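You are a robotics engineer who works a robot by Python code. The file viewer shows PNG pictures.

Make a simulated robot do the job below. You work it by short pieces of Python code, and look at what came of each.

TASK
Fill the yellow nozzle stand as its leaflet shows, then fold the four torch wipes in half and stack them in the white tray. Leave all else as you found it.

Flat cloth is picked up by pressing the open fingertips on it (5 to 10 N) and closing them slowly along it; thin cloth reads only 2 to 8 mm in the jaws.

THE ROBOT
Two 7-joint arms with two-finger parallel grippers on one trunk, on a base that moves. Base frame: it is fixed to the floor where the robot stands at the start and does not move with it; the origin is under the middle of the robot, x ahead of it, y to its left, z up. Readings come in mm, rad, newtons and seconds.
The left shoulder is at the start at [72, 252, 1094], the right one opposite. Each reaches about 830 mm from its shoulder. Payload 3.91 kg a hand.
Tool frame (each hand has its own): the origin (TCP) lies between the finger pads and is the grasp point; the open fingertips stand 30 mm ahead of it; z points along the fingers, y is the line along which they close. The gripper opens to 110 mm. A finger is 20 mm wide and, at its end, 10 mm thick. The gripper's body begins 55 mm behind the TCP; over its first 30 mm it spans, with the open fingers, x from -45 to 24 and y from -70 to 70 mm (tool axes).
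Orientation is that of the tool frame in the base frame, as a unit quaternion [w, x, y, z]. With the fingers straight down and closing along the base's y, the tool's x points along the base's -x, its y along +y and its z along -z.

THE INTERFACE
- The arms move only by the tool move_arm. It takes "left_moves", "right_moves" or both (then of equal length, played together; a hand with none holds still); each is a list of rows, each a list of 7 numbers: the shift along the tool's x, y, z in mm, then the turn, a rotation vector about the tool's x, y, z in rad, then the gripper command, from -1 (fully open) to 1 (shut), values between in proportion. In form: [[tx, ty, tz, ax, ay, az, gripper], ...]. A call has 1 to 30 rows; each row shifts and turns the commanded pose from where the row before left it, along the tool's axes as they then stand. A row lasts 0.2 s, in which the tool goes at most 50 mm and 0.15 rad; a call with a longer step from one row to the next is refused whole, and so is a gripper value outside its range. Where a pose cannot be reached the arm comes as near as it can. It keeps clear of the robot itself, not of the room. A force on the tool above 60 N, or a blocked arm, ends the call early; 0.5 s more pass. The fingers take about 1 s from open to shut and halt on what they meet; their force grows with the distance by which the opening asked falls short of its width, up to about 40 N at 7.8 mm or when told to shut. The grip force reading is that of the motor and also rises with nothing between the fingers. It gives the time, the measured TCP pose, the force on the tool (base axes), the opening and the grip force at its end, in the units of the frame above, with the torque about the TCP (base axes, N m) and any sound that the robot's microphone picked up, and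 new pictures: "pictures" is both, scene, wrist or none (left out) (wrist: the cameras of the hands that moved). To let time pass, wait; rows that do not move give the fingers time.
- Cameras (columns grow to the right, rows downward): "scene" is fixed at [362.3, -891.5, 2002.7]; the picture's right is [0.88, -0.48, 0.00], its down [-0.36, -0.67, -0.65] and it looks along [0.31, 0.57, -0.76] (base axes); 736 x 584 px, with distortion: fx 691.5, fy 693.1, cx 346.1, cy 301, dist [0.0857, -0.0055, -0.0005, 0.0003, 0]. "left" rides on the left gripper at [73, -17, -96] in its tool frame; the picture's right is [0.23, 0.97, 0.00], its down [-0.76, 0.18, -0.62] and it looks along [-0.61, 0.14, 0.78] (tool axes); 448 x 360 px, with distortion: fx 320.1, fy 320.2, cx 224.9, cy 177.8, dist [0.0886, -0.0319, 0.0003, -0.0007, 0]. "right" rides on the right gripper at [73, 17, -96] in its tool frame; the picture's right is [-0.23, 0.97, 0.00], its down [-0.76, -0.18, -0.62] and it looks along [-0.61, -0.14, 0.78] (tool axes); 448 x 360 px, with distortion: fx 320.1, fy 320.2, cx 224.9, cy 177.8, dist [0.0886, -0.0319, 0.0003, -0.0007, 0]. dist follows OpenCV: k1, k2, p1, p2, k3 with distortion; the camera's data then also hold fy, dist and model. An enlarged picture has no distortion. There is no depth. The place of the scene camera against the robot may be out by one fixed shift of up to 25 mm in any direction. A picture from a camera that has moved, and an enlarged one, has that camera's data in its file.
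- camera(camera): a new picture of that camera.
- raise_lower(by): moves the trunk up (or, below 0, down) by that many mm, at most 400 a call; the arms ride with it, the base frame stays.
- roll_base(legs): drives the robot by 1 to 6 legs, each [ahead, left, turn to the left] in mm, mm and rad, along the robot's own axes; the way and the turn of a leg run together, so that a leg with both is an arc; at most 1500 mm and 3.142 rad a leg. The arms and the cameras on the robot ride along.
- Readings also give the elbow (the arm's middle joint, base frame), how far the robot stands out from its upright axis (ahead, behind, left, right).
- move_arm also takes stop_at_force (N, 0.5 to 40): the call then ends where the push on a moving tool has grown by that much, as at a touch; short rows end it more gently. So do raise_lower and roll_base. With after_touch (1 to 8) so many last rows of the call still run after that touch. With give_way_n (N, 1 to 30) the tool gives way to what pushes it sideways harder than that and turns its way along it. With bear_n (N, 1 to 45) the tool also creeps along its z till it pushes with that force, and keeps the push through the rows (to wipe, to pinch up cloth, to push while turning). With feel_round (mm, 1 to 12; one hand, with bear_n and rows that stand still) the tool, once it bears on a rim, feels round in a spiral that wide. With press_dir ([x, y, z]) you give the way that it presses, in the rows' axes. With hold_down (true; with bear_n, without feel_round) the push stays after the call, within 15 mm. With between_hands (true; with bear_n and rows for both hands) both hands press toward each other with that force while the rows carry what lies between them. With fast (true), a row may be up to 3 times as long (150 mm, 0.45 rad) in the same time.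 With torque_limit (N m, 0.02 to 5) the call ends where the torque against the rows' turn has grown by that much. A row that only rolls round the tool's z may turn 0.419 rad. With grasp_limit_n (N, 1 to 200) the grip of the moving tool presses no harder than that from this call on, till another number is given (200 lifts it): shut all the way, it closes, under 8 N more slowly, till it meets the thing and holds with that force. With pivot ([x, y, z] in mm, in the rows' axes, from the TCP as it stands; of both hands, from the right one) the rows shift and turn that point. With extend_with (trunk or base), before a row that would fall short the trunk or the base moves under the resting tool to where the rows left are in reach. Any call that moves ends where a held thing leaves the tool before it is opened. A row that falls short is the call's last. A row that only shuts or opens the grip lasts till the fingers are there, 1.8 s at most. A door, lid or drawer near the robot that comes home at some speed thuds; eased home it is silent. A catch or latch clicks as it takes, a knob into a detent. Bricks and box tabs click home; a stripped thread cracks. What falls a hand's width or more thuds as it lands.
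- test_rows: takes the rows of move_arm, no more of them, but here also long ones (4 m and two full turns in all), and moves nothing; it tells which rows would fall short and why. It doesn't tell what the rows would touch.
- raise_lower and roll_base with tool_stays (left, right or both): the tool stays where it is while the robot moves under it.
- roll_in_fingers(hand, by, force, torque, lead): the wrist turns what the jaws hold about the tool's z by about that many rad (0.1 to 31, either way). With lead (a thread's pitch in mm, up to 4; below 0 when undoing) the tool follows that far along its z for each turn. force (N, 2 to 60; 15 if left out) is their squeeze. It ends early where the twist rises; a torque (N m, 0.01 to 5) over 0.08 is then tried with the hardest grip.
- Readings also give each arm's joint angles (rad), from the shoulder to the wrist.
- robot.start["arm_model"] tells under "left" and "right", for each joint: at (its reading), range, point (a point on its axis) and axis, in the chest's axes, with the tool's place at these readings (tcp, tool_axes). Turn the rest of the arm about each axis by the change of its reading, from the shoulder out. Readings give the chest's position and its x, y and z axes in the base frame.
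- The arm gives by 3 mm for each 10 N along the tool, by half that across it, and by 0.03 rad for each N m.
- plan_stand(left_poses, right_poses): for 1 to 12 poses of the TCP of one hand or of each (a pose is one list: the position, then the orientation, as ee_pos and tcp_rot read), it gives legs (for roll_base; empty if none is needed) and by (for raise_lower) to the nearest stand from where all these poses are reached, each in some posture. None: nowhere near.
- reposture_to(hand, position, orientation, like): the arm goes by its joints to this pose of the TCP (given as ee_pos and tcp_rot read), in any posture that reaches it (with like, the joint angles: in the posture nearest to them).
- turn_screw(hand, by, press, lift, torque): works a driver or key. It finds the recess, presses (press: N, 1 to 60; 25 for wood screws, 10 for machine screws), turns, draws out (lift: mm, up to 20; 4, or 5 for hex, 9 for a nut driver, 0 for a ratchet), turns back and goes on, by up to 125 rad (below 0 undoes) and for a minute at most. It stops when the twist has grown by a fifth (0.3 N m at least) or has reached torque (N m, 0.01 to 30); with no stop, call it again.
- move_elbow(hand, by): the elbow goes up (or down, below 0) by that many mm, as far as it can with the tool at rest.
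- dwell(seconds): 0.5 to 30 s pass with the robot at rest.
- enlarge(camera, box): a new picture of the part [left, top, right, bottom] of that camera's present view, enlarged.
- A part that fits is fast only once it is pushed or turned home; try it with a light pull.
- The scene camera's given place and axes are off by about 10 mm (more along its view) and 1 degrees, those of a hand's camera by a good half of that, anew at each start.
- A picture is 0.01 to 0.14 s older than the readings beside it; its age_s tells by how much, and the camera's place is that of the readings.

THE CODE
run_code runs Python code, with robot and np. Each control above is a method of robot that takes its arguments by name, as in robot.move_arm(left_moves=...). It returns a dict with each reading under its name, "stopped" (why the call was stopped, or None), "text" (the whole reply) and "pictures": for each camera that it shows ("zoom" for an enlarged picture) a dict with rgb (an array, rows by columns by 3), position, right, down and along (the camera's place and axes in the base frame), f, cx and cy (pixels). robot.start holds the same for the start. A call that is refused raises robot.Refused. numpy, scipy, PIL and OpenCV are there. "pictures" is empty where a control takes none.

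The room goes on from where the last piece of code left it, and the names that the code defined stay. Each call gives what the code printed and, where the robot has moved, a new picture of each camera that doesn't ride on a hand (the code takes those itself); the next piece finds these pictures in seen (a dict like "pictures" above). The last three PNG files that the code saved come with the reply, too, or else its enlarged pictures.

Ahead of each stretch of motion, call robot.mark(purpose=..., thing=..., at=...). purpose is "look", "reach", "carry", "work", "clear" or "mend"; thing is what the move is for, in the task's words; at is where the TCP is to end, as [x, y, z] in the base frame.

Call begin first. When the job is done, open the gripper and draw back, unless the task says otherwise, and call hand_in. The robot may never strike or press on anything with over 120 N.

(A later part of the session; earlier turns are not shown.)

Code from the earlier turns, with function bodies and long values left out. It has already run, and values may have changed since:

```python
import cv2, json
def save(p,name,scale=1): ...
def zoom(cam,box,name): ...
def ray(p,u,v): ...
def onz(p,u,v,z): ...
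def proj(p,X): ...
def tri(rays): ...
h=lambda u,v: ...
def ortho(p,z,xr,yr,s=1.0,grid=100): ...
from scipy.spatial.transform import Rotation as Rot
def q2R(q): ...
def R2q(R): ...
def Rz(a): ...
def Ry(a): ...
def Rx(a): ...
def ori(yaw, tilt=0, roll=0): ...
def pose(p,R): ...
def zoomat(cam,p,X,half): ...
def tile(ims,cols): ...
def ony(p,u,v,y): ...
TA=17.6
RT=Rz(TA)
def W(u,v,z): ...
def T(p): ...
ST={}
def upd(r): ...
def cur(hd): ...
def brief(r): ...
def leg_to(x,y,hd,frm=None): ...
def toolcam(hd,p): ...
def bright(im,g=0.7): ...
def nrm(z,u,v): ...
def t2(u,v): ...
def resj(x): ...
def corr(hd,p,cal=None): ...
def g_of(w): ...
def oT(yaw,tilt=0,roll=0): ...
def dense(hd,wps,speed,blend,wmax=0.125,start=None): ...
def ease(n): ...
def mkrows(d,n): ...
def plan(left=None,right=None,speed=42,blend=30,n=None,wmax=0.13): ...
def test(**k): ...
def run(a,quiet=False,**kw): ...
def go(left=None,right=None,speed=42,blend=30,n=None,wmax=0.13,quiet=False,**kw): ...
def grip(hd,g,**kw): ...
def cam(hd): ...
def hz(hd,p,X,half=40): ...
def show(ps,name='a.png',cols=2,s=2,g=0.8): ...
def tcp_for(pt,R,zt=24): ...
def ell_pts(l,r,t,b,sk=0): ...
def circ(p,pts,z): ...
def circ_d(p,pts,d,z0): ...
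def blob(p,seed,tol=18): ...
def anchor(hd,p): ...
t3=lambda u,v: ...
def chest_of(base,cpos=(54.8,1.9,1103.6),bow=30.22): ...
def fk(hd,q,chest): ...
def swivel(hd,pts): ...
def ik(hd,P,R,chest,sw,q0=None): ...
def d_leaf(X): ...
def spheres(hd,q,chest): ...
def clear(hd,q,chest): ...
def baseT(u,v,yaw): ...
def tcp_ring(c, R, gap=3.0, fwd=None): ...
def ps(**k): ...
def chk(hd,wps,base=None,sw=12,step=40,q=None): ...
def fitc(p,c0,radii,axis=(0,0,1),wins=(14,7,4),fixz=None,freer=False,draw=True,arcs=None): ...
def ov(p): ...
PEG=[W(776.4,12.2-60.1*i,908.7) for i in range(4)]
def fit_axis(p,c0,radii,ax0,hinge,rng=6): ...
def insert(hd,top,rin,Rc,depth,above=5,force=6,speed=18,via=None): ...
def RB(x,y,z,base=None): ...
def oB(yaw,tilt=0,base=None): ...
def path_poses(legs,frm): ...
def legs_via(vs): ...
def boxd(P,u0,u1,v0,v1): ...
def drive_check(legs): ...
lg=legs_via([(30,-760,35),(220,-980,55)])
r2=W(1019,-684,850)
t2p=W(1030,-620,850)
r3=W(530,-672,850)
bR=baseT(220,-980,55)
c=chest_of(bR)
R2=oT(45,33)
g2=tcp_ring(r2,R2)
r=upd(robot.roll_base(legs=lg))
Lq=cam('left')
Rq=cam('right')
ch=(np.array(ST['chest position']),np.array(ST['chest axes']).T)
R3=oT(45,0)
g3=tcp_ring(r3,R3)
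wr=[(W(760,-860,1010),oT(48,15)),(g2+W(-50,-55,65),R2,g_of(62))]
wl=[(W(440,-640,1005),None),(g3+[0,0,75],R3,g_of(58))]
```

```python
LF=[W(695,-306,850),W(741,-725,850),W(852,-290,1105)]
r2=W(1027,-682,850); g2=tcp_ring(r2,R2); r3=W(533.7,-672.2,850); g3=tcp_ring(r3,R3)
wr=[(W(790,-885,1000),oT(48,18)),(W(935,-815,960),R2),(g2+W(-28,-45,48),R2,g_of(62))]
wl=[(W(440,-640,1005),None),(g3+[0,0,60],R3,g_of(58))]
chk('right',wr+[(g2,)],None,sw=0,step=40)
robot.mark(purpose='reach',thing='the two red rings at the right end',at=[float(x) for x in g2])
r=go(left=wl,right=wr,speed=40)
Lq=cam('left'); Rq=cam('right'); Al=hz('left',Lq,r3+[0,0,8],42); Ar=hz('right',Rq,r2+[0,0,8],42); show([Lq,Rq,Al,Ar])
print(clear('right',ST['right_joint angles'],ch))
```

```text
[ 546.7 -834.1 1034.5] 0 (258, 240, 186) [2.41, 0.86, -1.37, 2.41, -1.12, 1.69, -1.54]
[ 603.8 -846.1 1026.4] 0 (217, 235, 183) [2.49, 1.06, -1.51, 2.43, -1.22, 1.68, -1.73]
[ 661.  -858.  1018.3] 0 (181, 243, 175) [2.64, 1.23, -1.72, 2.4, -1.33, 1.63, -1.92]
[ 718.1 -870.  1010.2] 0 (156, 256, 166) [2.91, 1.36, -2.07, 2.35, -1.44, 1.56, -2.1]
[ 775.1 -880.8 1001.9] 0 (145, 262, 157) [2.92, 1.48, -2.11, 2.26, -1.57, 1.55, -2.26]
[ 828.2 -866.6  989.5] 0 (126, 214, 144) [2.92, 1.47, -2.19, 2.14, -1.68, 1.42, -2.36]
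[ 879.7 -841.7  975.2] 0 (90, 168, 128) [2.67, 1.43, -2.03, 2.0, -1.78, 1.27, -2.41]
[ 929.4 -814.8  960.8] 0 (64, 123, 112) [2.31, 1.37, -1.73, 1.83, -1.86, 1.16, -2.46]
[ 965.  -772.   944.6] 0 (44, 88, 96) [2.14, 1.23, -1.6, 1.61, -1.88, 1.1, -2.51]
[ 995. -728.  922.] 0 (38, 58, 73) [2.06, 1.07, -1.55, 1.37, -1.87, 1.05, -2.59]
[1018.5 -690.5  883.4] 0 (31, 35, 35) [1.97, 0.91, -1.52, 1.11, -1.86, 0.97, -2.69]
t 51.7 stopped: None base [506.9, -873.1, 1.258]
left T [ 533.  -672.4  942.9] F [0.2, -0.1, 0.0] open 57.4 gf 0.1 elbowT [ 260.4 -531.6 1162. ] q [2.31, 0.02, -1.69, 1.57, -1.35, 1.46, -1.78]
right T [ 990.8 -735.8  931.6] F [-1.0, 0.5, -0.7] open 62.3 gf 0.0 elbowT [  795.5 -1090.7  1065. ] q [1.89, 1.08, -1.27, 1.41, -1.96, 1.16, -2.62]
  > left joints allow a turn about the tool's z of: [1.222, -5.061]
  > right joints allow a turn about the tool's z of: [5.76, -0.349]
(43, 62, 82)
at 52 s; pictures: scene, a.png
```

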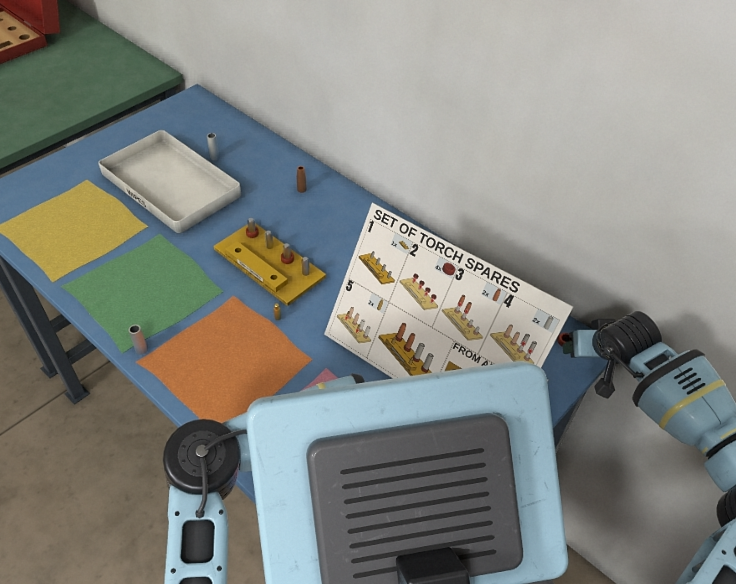

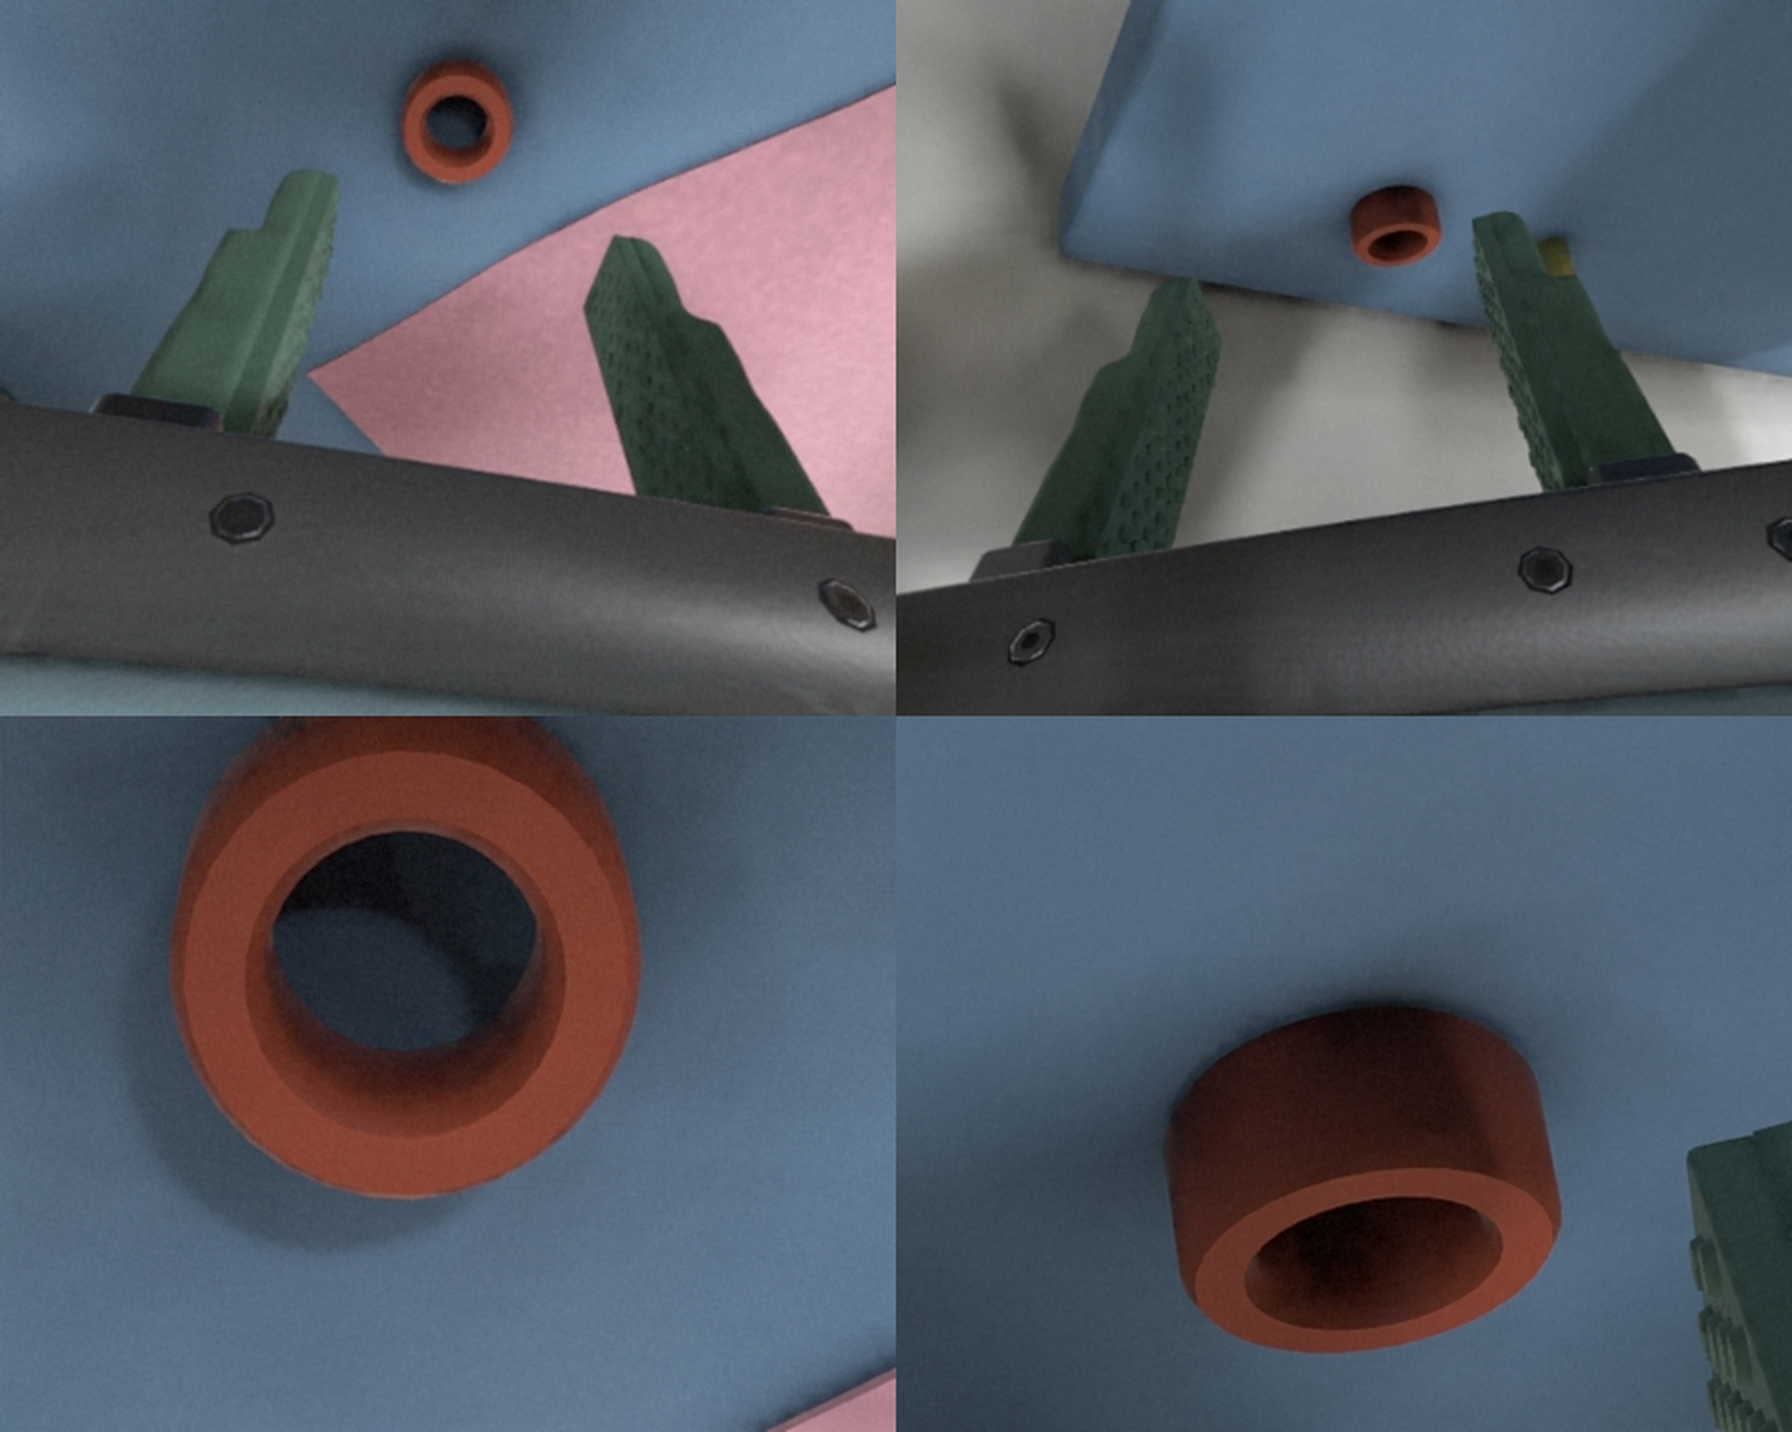

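```python
np.set_printoptions(precision=2,suppress=True)
cl=fitc(Al,circ_d(Al,ell_pts(245,567,818-716,1138-716),20,864),[10,14]); cr=fitc(Ar,circ_d(Ar,ell_pts(1246-896,1503-896,1198-716,1329-716,-0.3),20,864),[10,14])
print(T(cl[0]),cl[1],T(cr[0]),cr[1])
zt=cr[0][2]-14
print('tip2 near edge',T(onz(Rq,*h(1552-896,238),zt)),'wall',T(onz(Rq,*h(1066-896,254),zt)),T(onz(Rq,*h(1780-896,375),zt)))
np.set_printoptions(precision=1,suppress=True)
show([ov(Al),ov(Ar)])
```

```text
[ 532.05 -680.35  864.28] 97 [1033.33 -676.58  870.04] 132
tip2 near edge [1024.97 -604.34  856.04] wall [1100.63 -763.34  856.04] [1105.12 -230.68  856.04]
at 52 s; pictures: a.png
```

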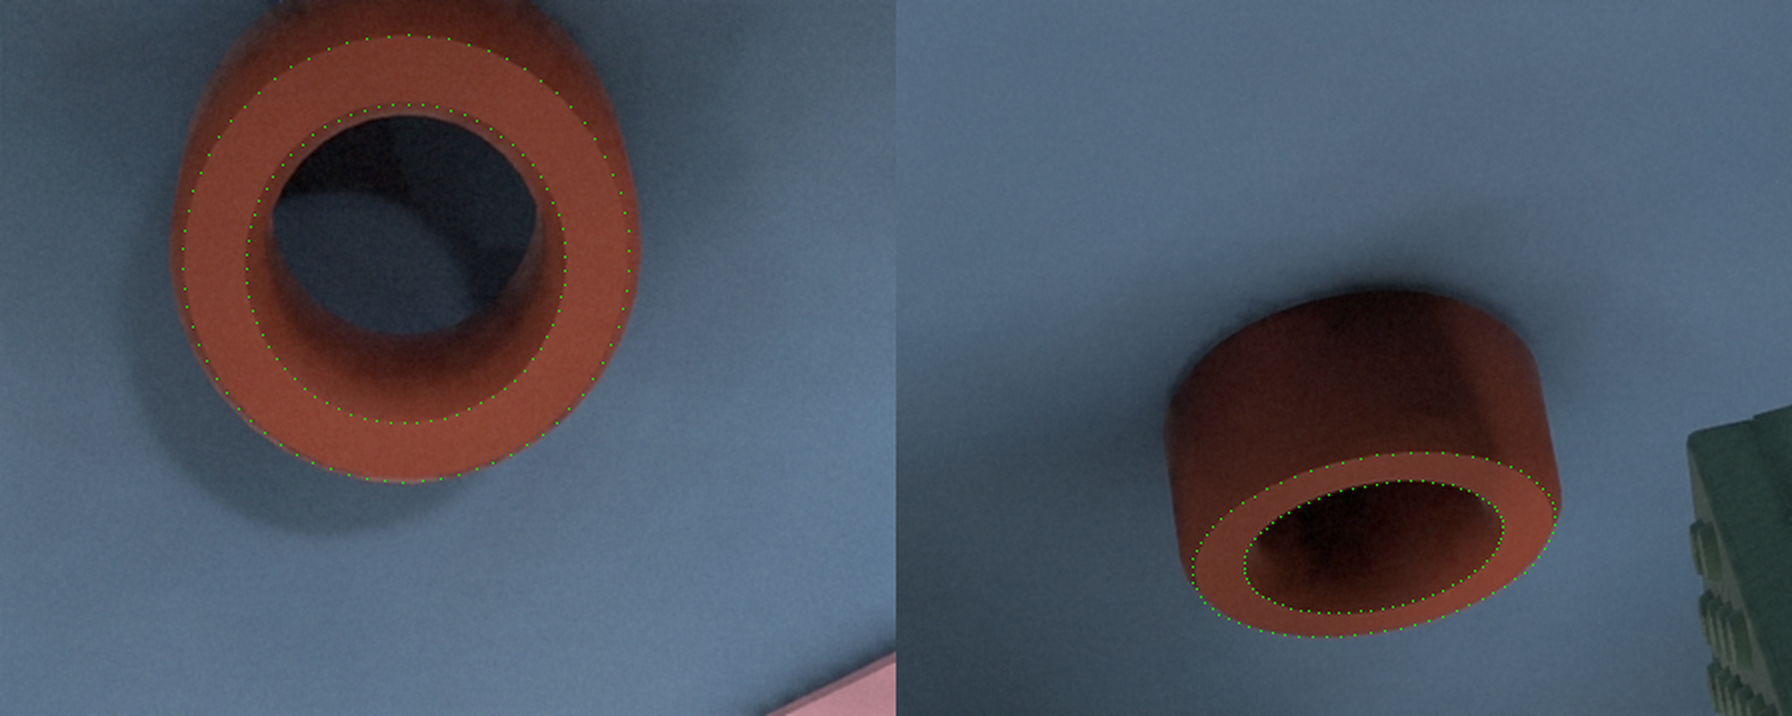

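```python
anchor('left',Al); anchor('right',Ar)
r3=cl[0]-[0,0,14]; r2=cr[0]-[0,0,14]
g3=r3+[0,0,33]; g2=tcp_ring(r2,R2,gap=2.5,fwd=2.0)
chk('right',[(g2+W(-7,-8,18),R2),(g2,)],None,sw=-8,step=200)
r=go(left=[(g3+[0,0,25],R3,g_of(50)),(g3,)],right=[(g2+W(-7,-8,18),R2,g_of(48)),(g2,)],speed=20,blend=8)
Lq=cam('left'); Rq=cam('right'); Al=hz('left',Lq,r3+[0,0,8],55); Ar=hz('right',Rq,r2+[0,0,8],55)
cl=fitc(Al,r3+[0,0,14],[10,14]); cr=fitc(Ar,r2+[0,0,14],[10,14])
print(Al['Rt'].T@(cl[0]-Al['Pt']),cl[1],Ar['Rt'].T@(cr[0]-Ar['Pt']),cr[1]); show([Lq,Rq,ov(Al),ov(Ar)])
```

```text
[ 991.7 -736.7  931.6] 0 (44, 61, 83) [1.9, 1.08, -1.29, 1.41, -1.95, 1.15, -2.62]
[1010.2 -706.6  914.4] 0 (27, 43, 66) [1.91, 0.97, -1.32, 1.22, -1.95, 1.1, -2.69]
[1026.1 -683.8  889. ] 0 (30, 27, 40) [1.89, 0.86, -1.33, 1.04, -1.93, 1.03, -2.76]
t 53.4 stopped: None base [506.9, -873.1, 1.258]
left T [ 531.4 -679.5  883.6] F [0.1, 0.1, -0.1] open 51.7 gf 0.1 elbowT [ 267.1 -530.7 1135. ] q [2.24, 0.0, -1.78, 1.6, -1.43, 1.35, -1.74]
right T [1024.6 -682.6  889.3] F [-1.1, 0.7, -1.2] open 48.3 gf 0.1 elbowT [  789.3 -1018.2  1046.9] q [1.87, 0.86, -1.28, 1.04, -1.96, 1.05, -2.76]
  > left joints allow a turn about the tool's z of: [1.222, -4.887]
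  > right joints allow a turn about the tool's z of: [6.109, -0.175]
[ 0.3 -0.1 20.2] 105 [ 2.3 -0.3 22.9] 130
at 53 s; pictures: scene, a.png
```

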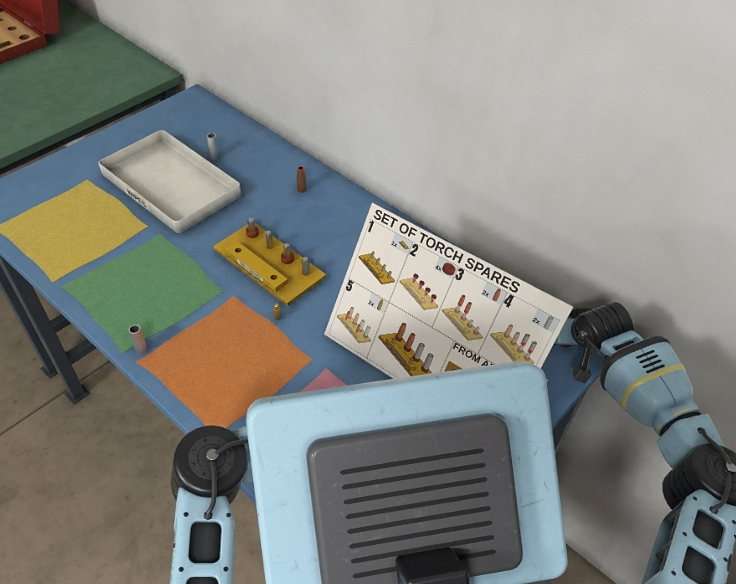

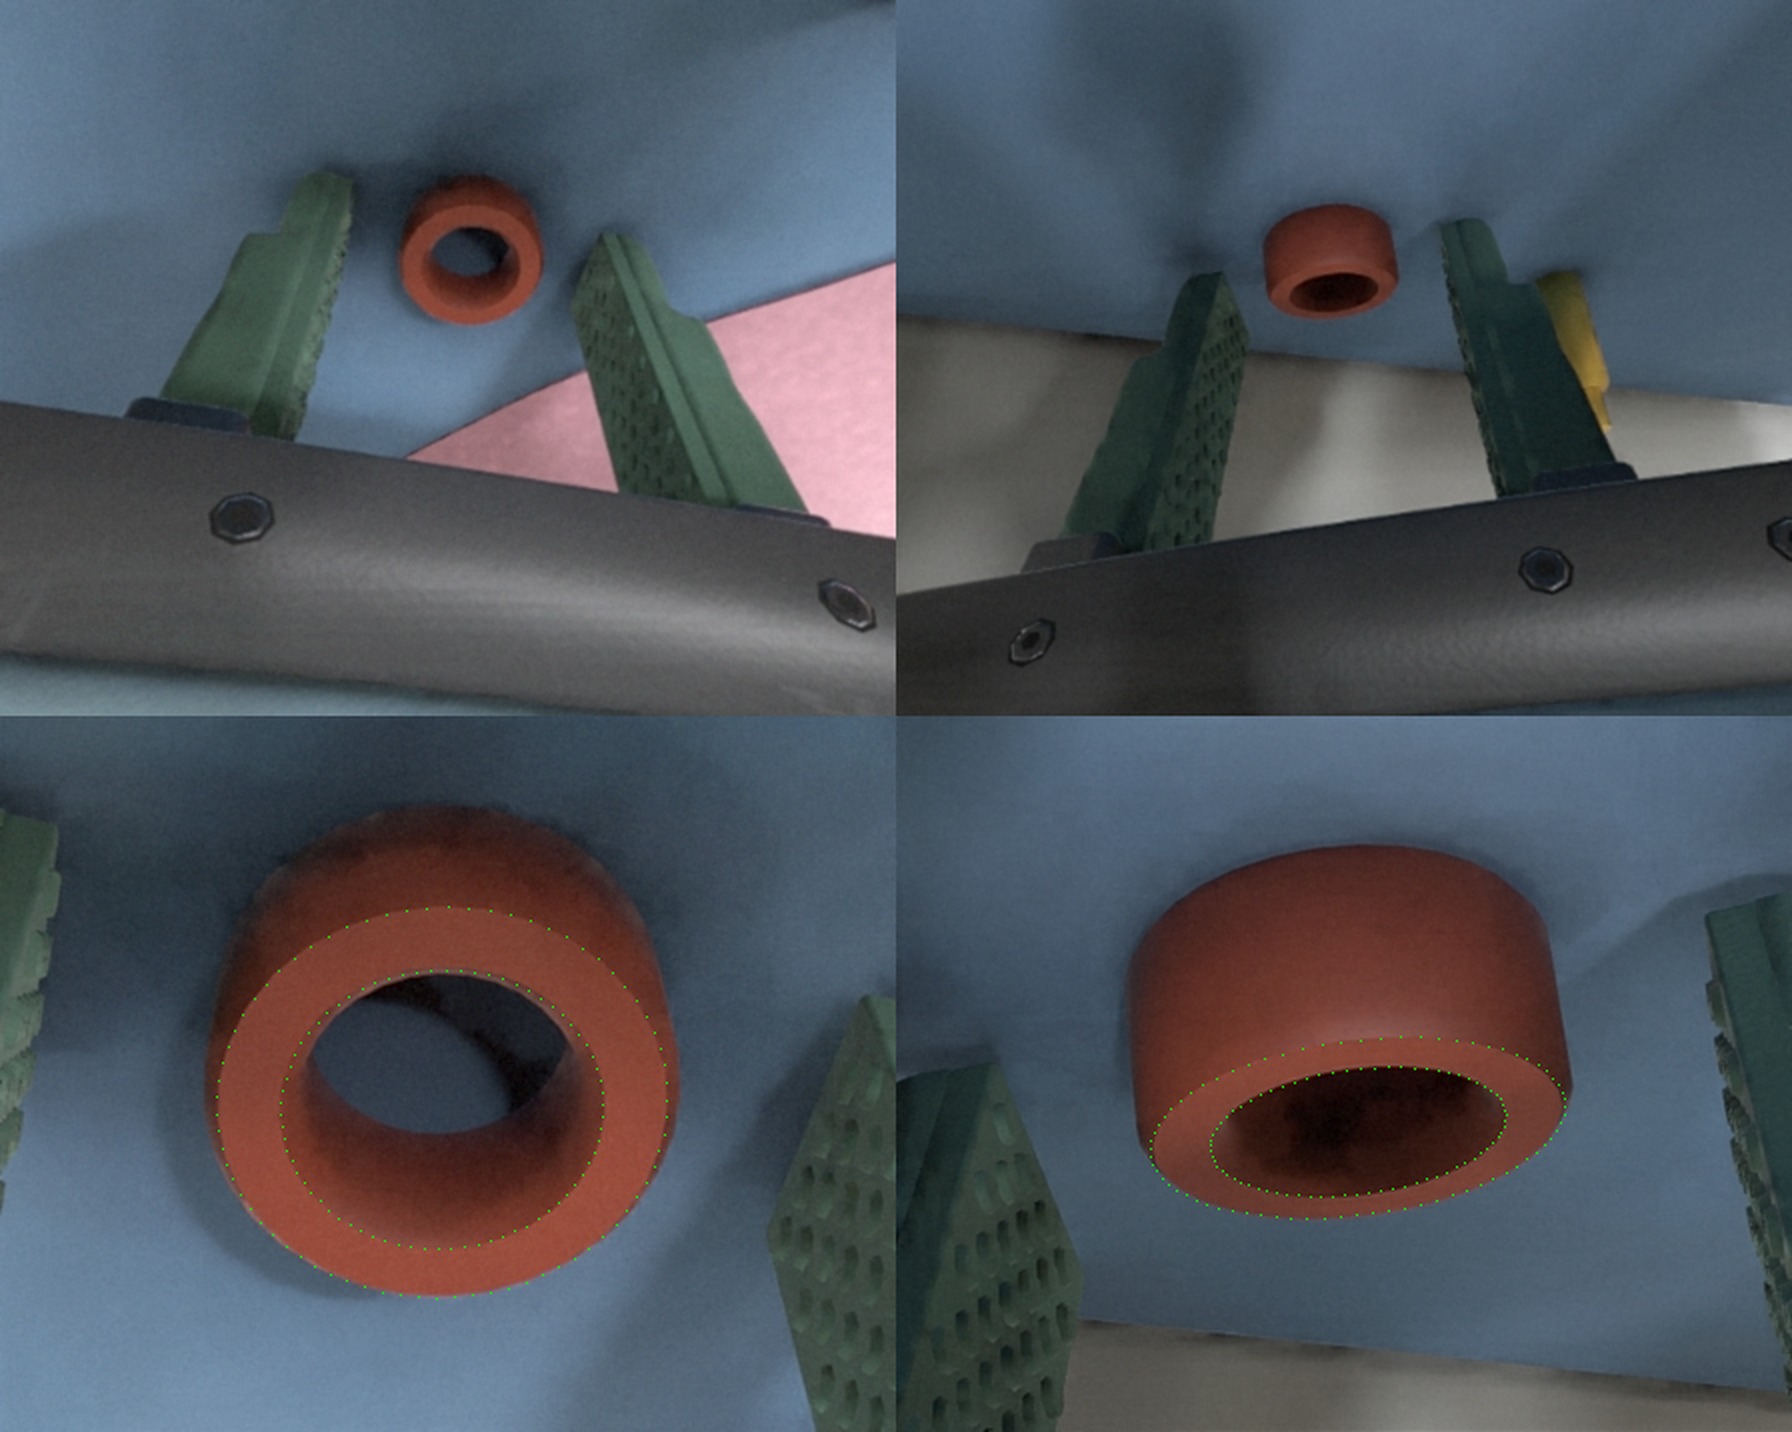

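```python
r=run({'left_moves':[[0,0,0,0,0,0,1]],'right_moves':[[0,0,0,0,0,0,1]]},grasp_limit_n=20)
Lq=cam('left'); Rq=cam('right'); Al=hz('left',Lq,r3+[0,0,8],55); Ar=hz('right',Rq,r2+[0,0,8],55)
cl=fitc(Al,cl[0],[10,14]); cr=fitc(Ar,cr[0],[10,14]); anchor('left',Al); anchor('right',Ar)
RIN={'left':Al['Rt'].T@(cl[0]-[0,0,14]-Al['Pt']),'right':Ar['Rt'].T@(cr[0]-[0,0,14]-Ar['Pt'])}
AXIN={'left':Al['Rt'][2].copy(),'right':Ar['Rt'][2].copy()}; print(RIN,cl[1],cr[1])
if 27<r['left_opening']<31 and 27<r['right_opening']<31:
    Pl,Pr=Al['Pt'],Ar['Pt']
    wr=[(Pr+W(-22,-42,45),R2),(W(940,-820,965),R2),(W(800,-870,995),R2),(RB(470,-215,1000),oB(5,33))]
    wl=[(Pl+[0,0,100],None),(RB(440,120,1000),oB(-5,0))]
    chk('right',wr,None,sw=-8,step=50); test(left=wl,right=wr)
    robot.mark(purpose='carry',thing='two red rings to the stand',at=[float(x) for x in PEG[3]])
    r=go(left=wl,right=wr,speed=40,blend=25)
    lg=legs_via([(30,-760,35),(175,-60,-5)]); print(np.round(lg,2),drive_check(lg))
```

```text
t 54.9 stopped: None base [506.9, -873.1, 1.258]
left T [ 531.4 -679.5  883.5] F [0.2, 0.0, 0.0] open 28.5 gf 18.7 elbowT [ 267.1 -530.4 1133.9] q [2.24, 0.0, -1.78, 1.6, -1.43, 1.35, -1.74]
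right T [1025.  -683.   889.2] F [-1.1, 1.0, -0.8] open 29.3 gf 18.6 elbowT [  789.8 -1019.4  1047. ] q [1.87, 0.86, -1.28, 1.04, -1.96, 1.04, -2.76]
  > left joints allow a turn about the tool's z of: [1.222, -4.887]
  > right joints allow a turn about the tool's z of: [6.109, -0.175]
{'left': array([ 0.5, -0.1, 34. ]), 'right': array([ 9.4,  0.2, 34.8])} 99 111
[1025.9 -683.6  889. ] 0 (31, 27, 40) [1.89, 0.87, -1.32, 1.04, -1.93, 1.03, -2.76]
[1002.  -727.3  931.3] 0 (39, 51, 83) [1.93, 1.05, -1.31, 1.33, -1.94, 1.14, -2.66]
[ 967.6 -779.2  951.6] 0 (49, 85, 103) [1.89, 1.23, -1.24, 1.62, -1.94, 1.21, -2.57]
[ 925.4 -824.1  967.9] 0 (73, 128, 119) [1.77, 1.39, -1.1, 1.87, -1.92, 1.27, -2.49]
[ 864.9 -846.8  981.1] 0 (103, 188, 132) [1.53, 1.49, -0.82, 2.12, -1.92, 1.34, -2.34]
[ 805.1 -862.8  993.2] 0 (121, 248, 145) [1.09, 1.53, -0.33, 2.33, -1.89, 1.42, -2.2]
[ 757.6 -824.6  996.6] 0 (95, 248, 148) [1.94, 1.4, -1.16, 2.39, -1.9, 1.48, -2.08]
[ 712.4 -776.3  998.3] 0 (87, 231, 150) [2.03, 1.2, -1.25, 2.39, -1.93, 1.54, -1.99]
[ 667.2 -727.9 1000. ] 0 (112, 227, 151) [2.06, 0.99, -1.28, 2.34, -1.95, 1.58, -1.92]
15 rows: every row is in reach
t 58.6 stopped: None base [506.9, -873.1, 1.258]
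left T [ 376.1 -556.8  999.8] F [0.2, 0.0, -0.1] open 28.5 gf 18.9 elbowT [  82.7 -462.8 1184.1] q [2.42, 0.59, -1.65, 1.96, -1.28, 1.57, -1.88]
right T [ 666.2 -726.9 1000. ] F [-1.0, 1.2, -1.0] open 29.3 gf 19.2 elbowT [  796.6 -1054.2  1086. ] q [2.01, 0.98, -1.23, 2.33, -1.97, 1.61, -1.93]
  > left joints allow a turn about the tool's z of: [1.047, -5.061]
  > right joints allow a turn about the tool's z of: [5.061, -1.047]
[[ 24.5 294.8  -0.3]
 [327.9 651.8  -0.7]] {'table': 60, 'leg': 86, 'cab': 86, 'leaf': 105, 'wall': 243}
at 59 s; pictures: scene, 188_zoom.png, 189_zoom.png
```

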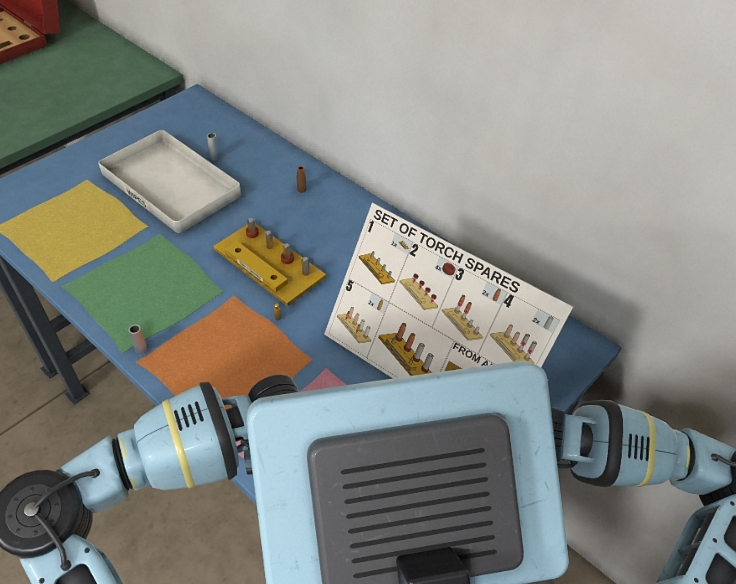

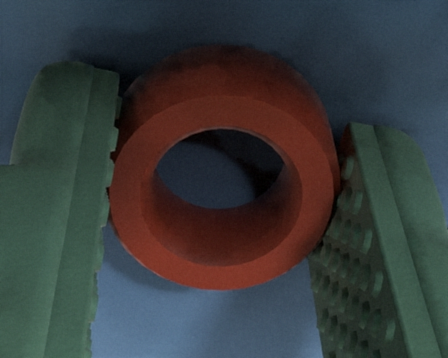

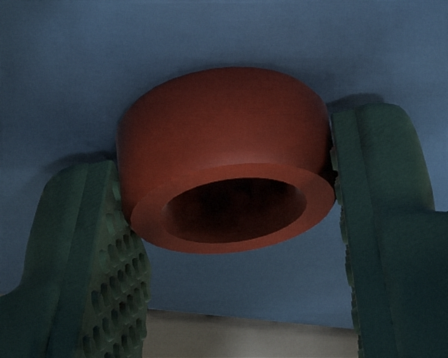

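```python
r=upd(robot.roll_base(legs=lg)); brief(r); print(T([*r['robot x, y, heading'][:2],0]),np.degrees(r['robot x, y, heading'][2])-TA)
def chest_now(): return (np.array(ST['chest position']),np.array(ST['chest axes']).T)
def level(hd,yaw):
    # orientation with the held part's axis vertical and the given yaw
    a=AXIN[hd]/np.linalg.norm(AXIN[hd]); R=oT(yaw,np.degrees(np.arctan2(-a[0],-a[2]))); w=R@a
    v=np.cross(w,[0,0,1.]); return Rot.from_rotvec(v).as_matrix()@R
Rl=level('left',-12); hov=PEG[1]+[0,0,34]-Rl@RIN['left']
robot.mark(purpose='carry',thing='red ring to the second peg',at=[float(x) for x in hov-[0,0,80]])
wl=[(hov+W(-20,0,14),Rl),(hov,)]; test(left=wl+[(hov-[0,0,82],)])
r=go(left=wl,speed=38,blend=15)
def look_peg(hd,guess,half=30):
    p=cam(hd); z=hz(hd,p,guess,half); g=np.asarray(z['rgb']).astype(float); 
    # bright, flat grey disc nearest the guess
    gb=cv2.GaussianBlur(g,(0,0),1.5); m=((gb.min(2)>0.8*np.percentile(gb.min(2),99.0))&(gb.max(2)-gb.min(2)<0.15*gb.max(2))).astype('uint8')
    m=cv2.morphologyEx(m,cv2.MORPH_OPEN,np.ones((15,15),'uint8')); n,lab,st,ce=cv2.connectedComponentsWithStats(m)
    X=guess
    if n>1:
        i=1+np.argmax(st[1:,4]); X=onz(z,*ce[i],guess[2])
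    c,k=fitc(z,X,[5.5]); print('peg',T(c),k,'guess',T(guess)); return p,z,c
def held_ring(hd,p):
    top=p['Pt']+p['Rt']@(RIN[hd]+14*AXIN[hd]); z=hz(hd,p,top,55); c,ax,a,k=fit_axis(z,top,[10,14],z['Rt']@AXIN[hd],z['Rt'][:,1],4)
    rin=z['Rt'].T@(c-14*ax-z['Pt']); print('ring',rin,RIN[hd],'lean',round(a,1),k); return z,rin
p,z,pg=look_peg('left',PEG[1]); z2,rin=held_ring('left',p); show([p,ov(z),ov(z2)])
```

```text
t 67.4 stopped: None base [176.2, -2.8, 0.223]
left T [619.4  25.3 999.6] F [0.1, -0.2, -0.5] open 28.5 gf 18.3 elbowT [ 551.2  325.5 1182.7] q [2.42, 0.59, -1.65, 1.96, -1.28, 1.57, -1.88]
right T [ 619.1 -311.3  999.9] F [0.5, 1.5, -1.2] open 29.3 gf 18.5 elbowT [ 402.6 -589.6 1086. ] q [2.01, 0.98, -1.23, 2.33, -1.97, 1.61, -1.93]
[167.1 -55.9   0. ] -4.823041168582643
8 rows: every row is in reach
t 69.3 stopped: None base [176.1, -3.0, 0.223]
left T [775.7 -48.2 976.1] F [0.1, -0.2, -0.1] open 28.5 gf 18.9 elbowT [ 587.8  196.3 1155.1] q [2.29, 0.2, -1.68, 1.13, -1.37, 1.58, -2.34]
right T [ 618.6 -311.6 1000. ] F [0.3, 1.7, -1.2] open 29.3 gf 18.9 elbowT [ 402.7 -589.3 1086.9] q [2.01, 0.98, -1.23, 2.34, -1.97, 1.61, -1.93]
  > left joints allow a turn about the tool's z of: [0.524, -5.585]
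peg [777.9 -47.6 894.5] 11 guess [776.4 -47.9 908.7]
ring [ 0.9 -0.2 33.7] [ 0.5 -0.1 34. ] lean 1.3 91
at 69 s; pictures: scene, a.png
```

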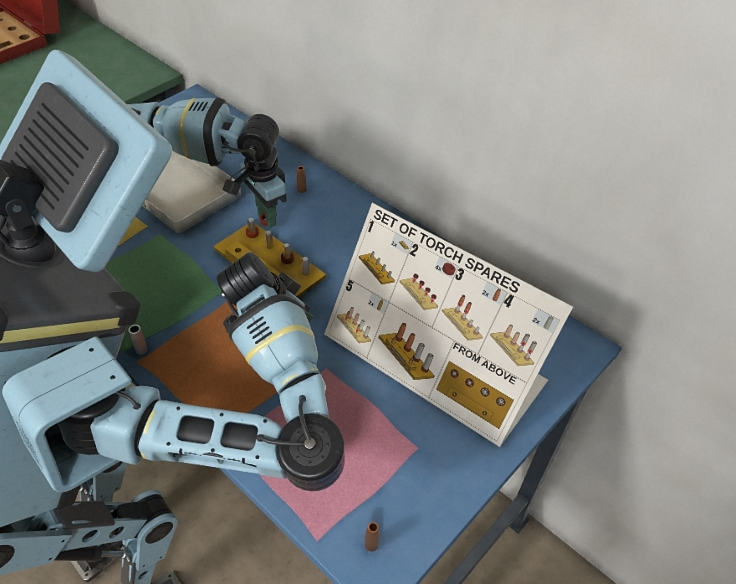

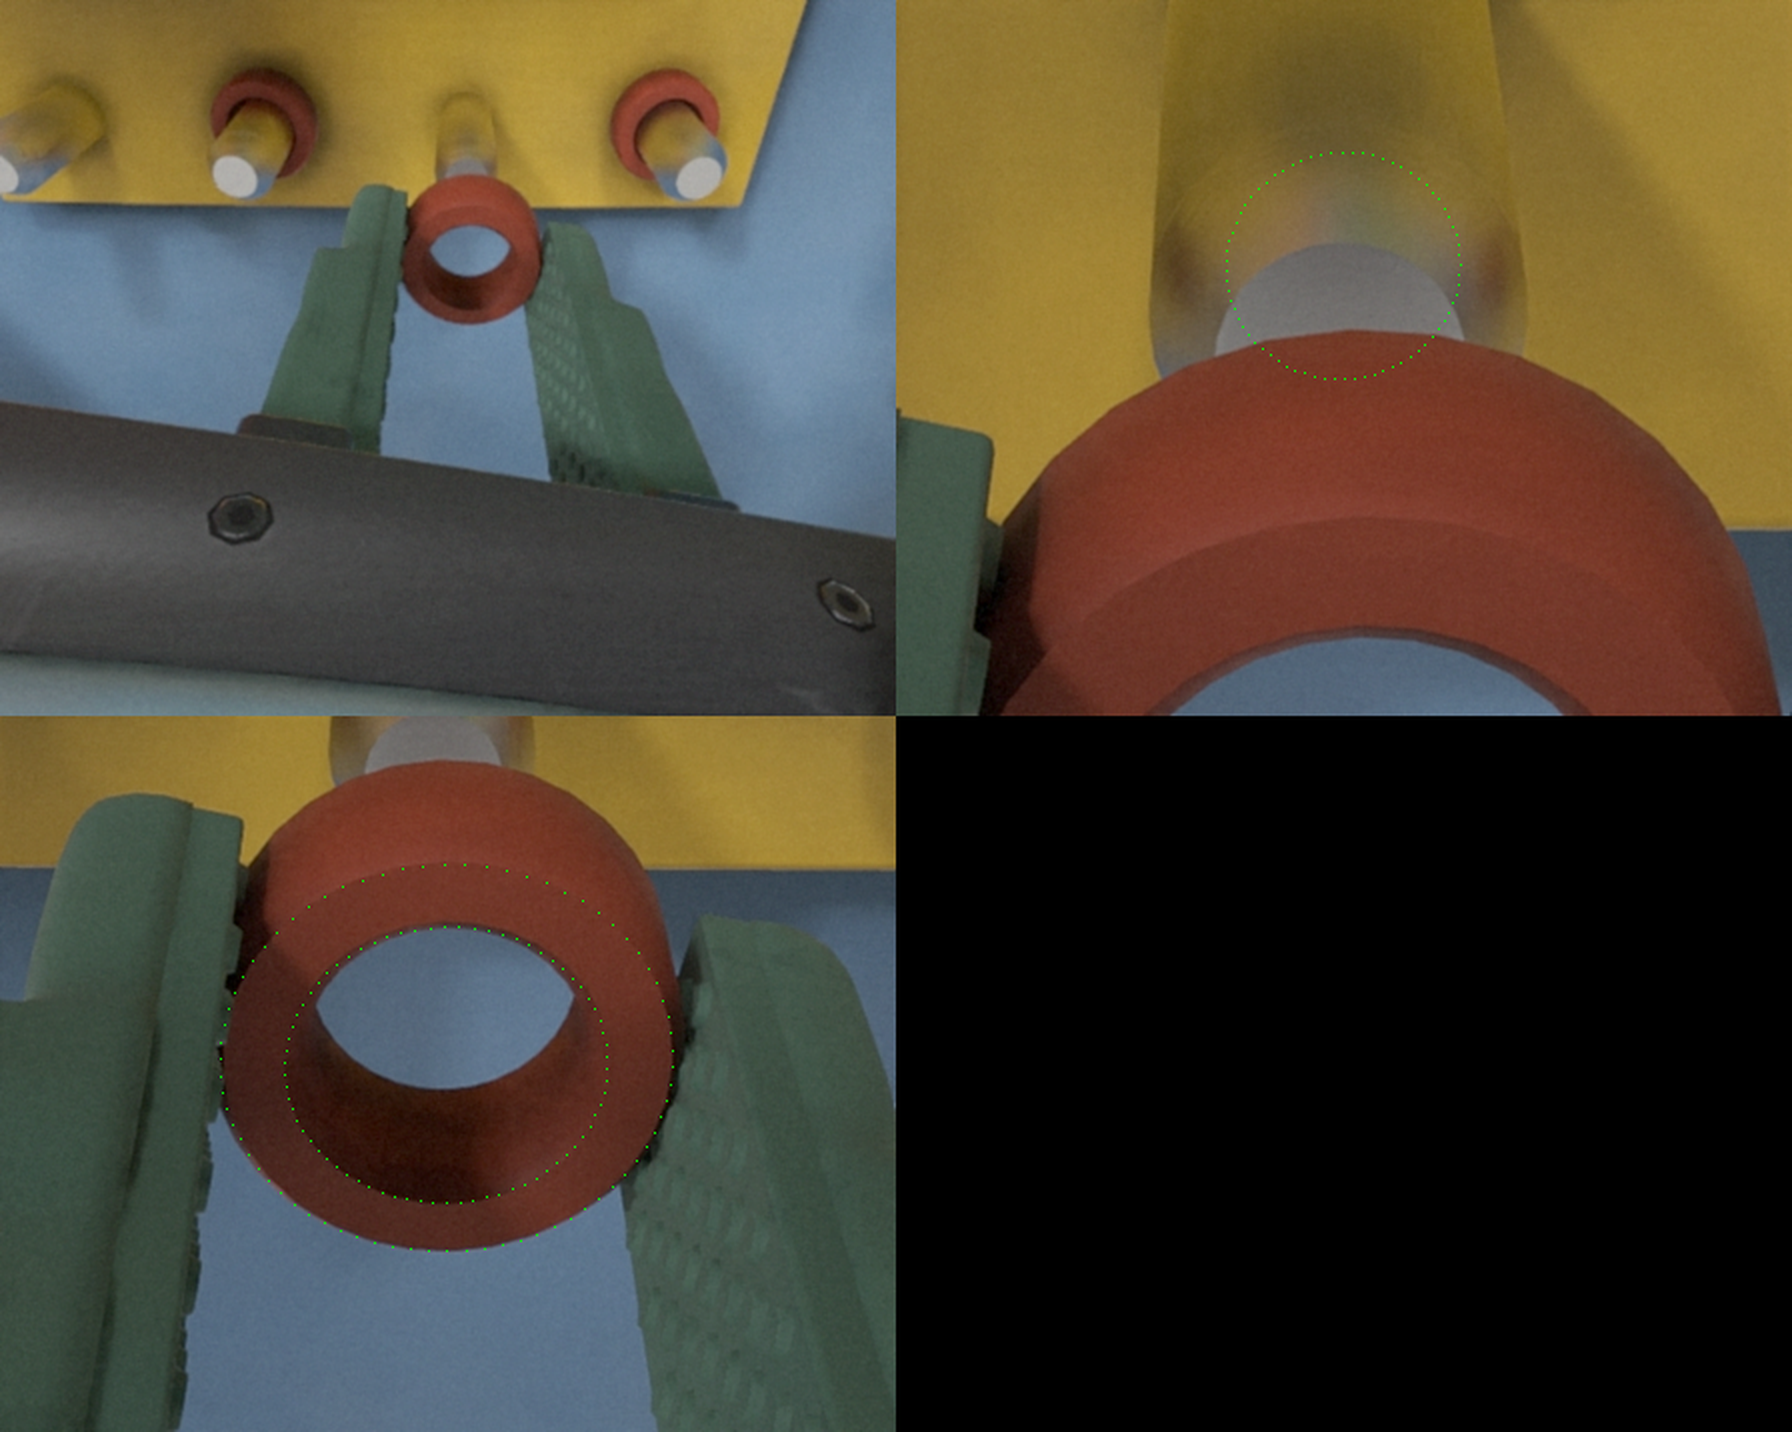

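```python
def peg_at(hd,p,uv,z=908.7):
    X=onz(p,*h(*uv),z); zz=hz(hd,p,X,30); c,k=fitc(zz,X,[5.5]); print('peg',T(c),k); return c,zz
a,za=peg_at('left',p,(699,177)); b,zb=peg_at('left',p,(234,177)); pg=(a+b)/2; print(np.linalg.norm(a-b),T(pg))
c,k=fitc(z,pg,[5.5],wins=(5,3),fixz=pg[2]); print(T(c),k)
if abs(np.linalg.norm(a-b)-120)<1.2:
    anchor('left',p); RIN['left']=(RIN['left']+rin)/2
    L=insert('left',pg,RIN['left'],p['Rt'],46,via=pg+[0,0,16]-p['Rt']@RIN['left'])
    show([L,hz('left',L,L['Pt']+L['Rt']@RIN['left']+[0,0,15],70)])
```

```text
peg [775.4  11.7 909.8] 72
peg [ 777.2 -108.1  908.7] 72
119.8444860396587 [776.3 -48.2 909.3]
[776.3 -48.1 909.3] 32
off at mouth [ 0.4 -0.4  5. ]
t 73.3 stopped: stopped in row 11 (left hand): the force on the tool changed by as much as was asked; the commanded pose now lies on the row's line, as far along as the tool got base [176.1, -3.0, 0.223]
left T [776.8 -48.  897.5] F [0.2, -0.2, 0.4] open 28.5 gf 18.9 elbowT [ 593.1  198.8 1114.1] q [2.17, 0.2, -1.73, 1.15, -1.45, 1.47, -2.32]
right T [ 618.6 -311.6  999.8] F [0.2, 1.8, -1.1] open 29.3 gf 19.1 elbowT [ 402.7 -589.3 1086.9] q [2.01, 0.98, -1.23, 2.34, -1.97, 1.61, -1.93]
  > left joints allow a turn about the tool's z of: [0.524, -5.411]
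  > stopped in row 11 (left hand): the force on the tool changed by as much as was asked; the commanded pose now lies on the row's line, as far along as the tool got
ended at [  0.    0.  -45.5] wanted -46
at 73 s; pictures: scene, a.png
```

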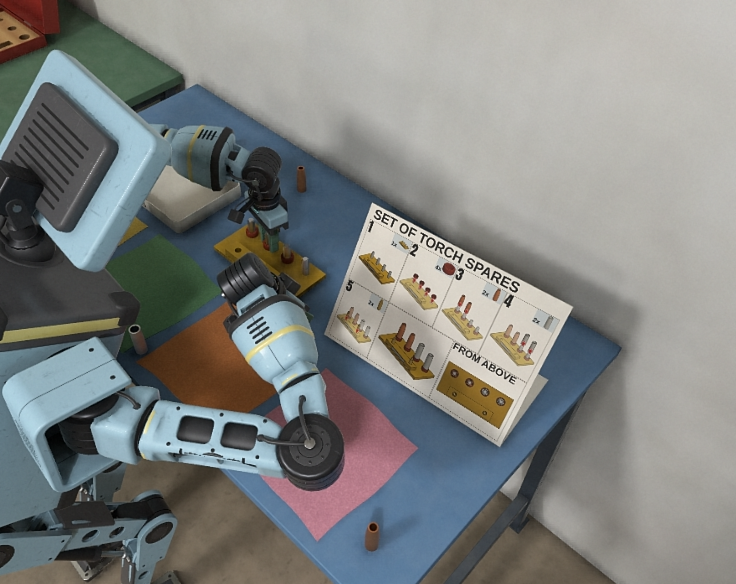

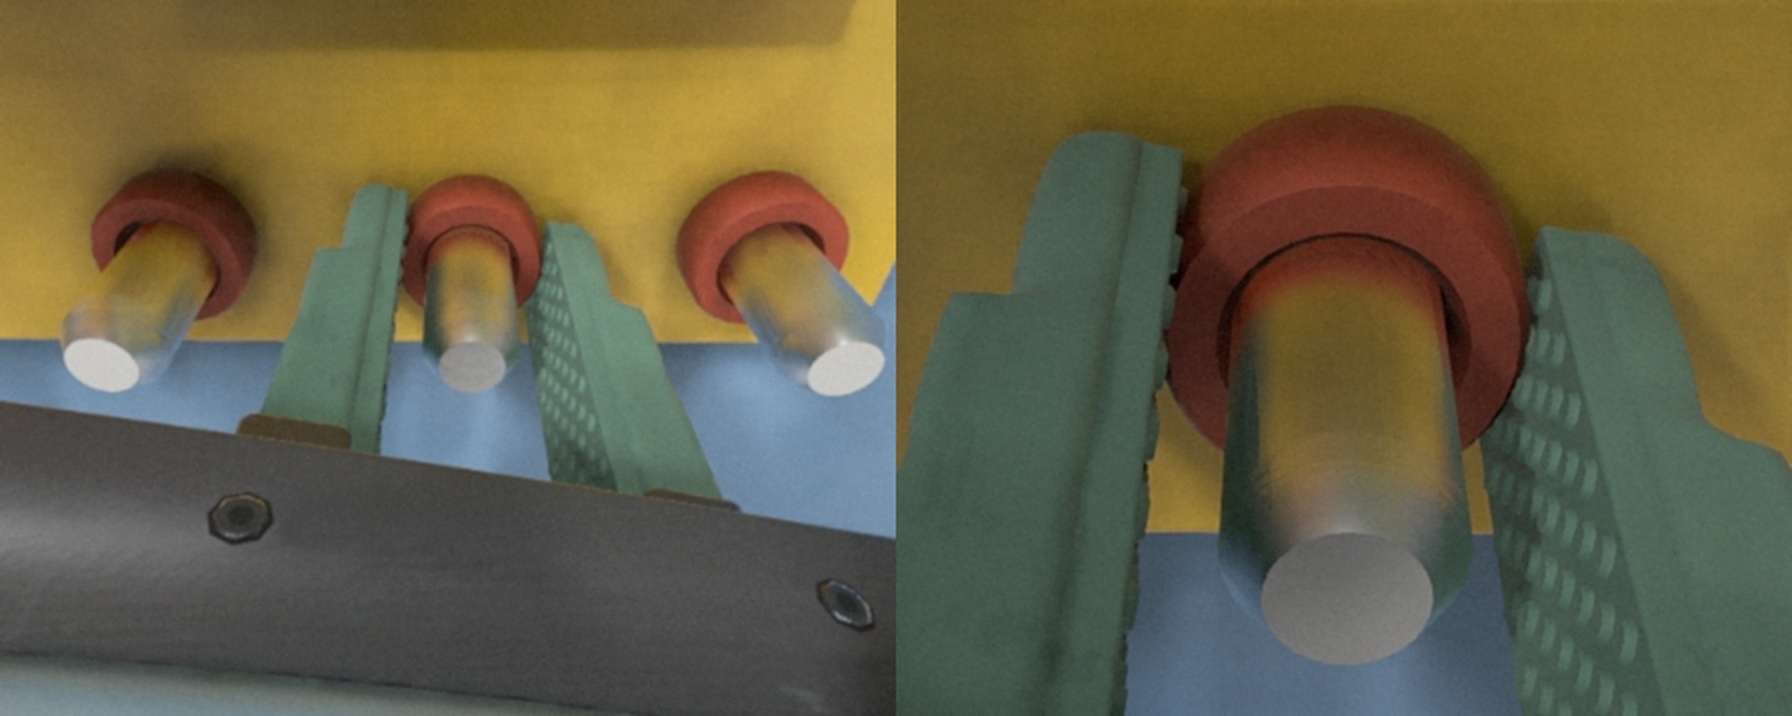

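```python
cu1=W(980,59,850); Rn=oT(-6,33)
def tcp_noz(base,R,hgt=32,zt=18): return np.asarray(base,float)+[0,0,hgt]-R@np.array([0,0,zt])
gn=tcp_noz(cu1,Rn); P,Rc=cur('left')
pre=gn+W(-52,5,52)
wl=[(P+[0,0,85],Rc),(W(850,30,985),oT(-8,20),g_of(60)),(pre,Rn)]
Rr4=level('right',6); PEGR=[q+[0,0,4] for q in PEG]; hov=PEGR[3]+[0,0,30]-Rr4@RIN['right']
Pr,_=cur('right'); wr=[(Pr+W(40,40,0),None),(hov+W(-25,-15,18),Rr4),(hov,)]
test(left=wl+[(gn,)]); test(right=wr+[(hov-[0,0,78],)]); chk('right',wr,None,sw=-8,step=100)
robot.mark(purpose='clear',thing='red ring on the second peg',at=[float(x) for x in P+[0,0,85]])
grip('left',g_of(46),quiet=True)
robot.mark(purpose='carry',thing='red ring to the fourth peg (left hand reaches for the copper nozzle)',at=[float(x) for x in hov-[0,0,76]])
r=go(left=wl,right=wr,speed=38,blend=18)
p,z,pg=look_peg('right',PEGR[3]); z2,rin=held_ring('right',p); Lq=cam('left'); show([p,ov(z),ov(z2),Lq])
```

```text
11 rows: every row is in reach
9 rows: every row is in reach
[ 618.6 -311.6  999.8] 0 (113, 446, 151) [2.06, 0.98, -1.28, 2.34, -1.96, 1.58, -1.92]
[ 655.7 -274.3  999.6] 0 (84, 409, 151) [2.07, 0.82, -1.31, 2.2, -2.0, 1.59, -1.91]
[ 691.8 -236.2  997.8] 0 (73, 373, 149) [2.07, 0.68, -1.34, 2.05, -2.03, 1.57, -1.95]
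[ 727.8 -198.3  995.1] 0 (86, 337, 146) [2.07, 0.54, -1.36, 1.88, -2.06, 1.52, -2.01]
[ 765.3 -169.6  976.9] 0 (68, 299, 128) [2.05, 0.43, -1.39, 1.7, -2.1, 1.45, -2.07]
t 76.2 stopped: None base [176.1, -3.1, 0.223]
left T [919.1  64.7 950. ] F [0.3, -0.2, -0.3] open 60.0 gf 0.1 elbowT [ 581.   274.2 1125.1] q [2.21, 0.43, -1.73, 1.15, -1.83, 1.08, -2.34]
right T [ 765.1 -169.5  976.4] F [0.5, 1.8, -1.2] open 29.3 gf 18.7 elbowT [ 519.6 -449.1 1075.1] q [2.01, 0.42, -1.34, 1.71, -2.13, 1.48, -2.09]
  > left joints allow a turn about the tool's z of: [0.698, -5.76]
  > right joints allow a turn about the tool's z of: [5.585, -1.047]
peg [ 781.4 -161.4  914.4] 71 guess [ 776.4 -168.1  912.7]
ring [ 8.8 -0.  35.6] [ 9.4  0.2 34.8] lean -0.6 135
at 76 s; pictures: scene, a.png
```

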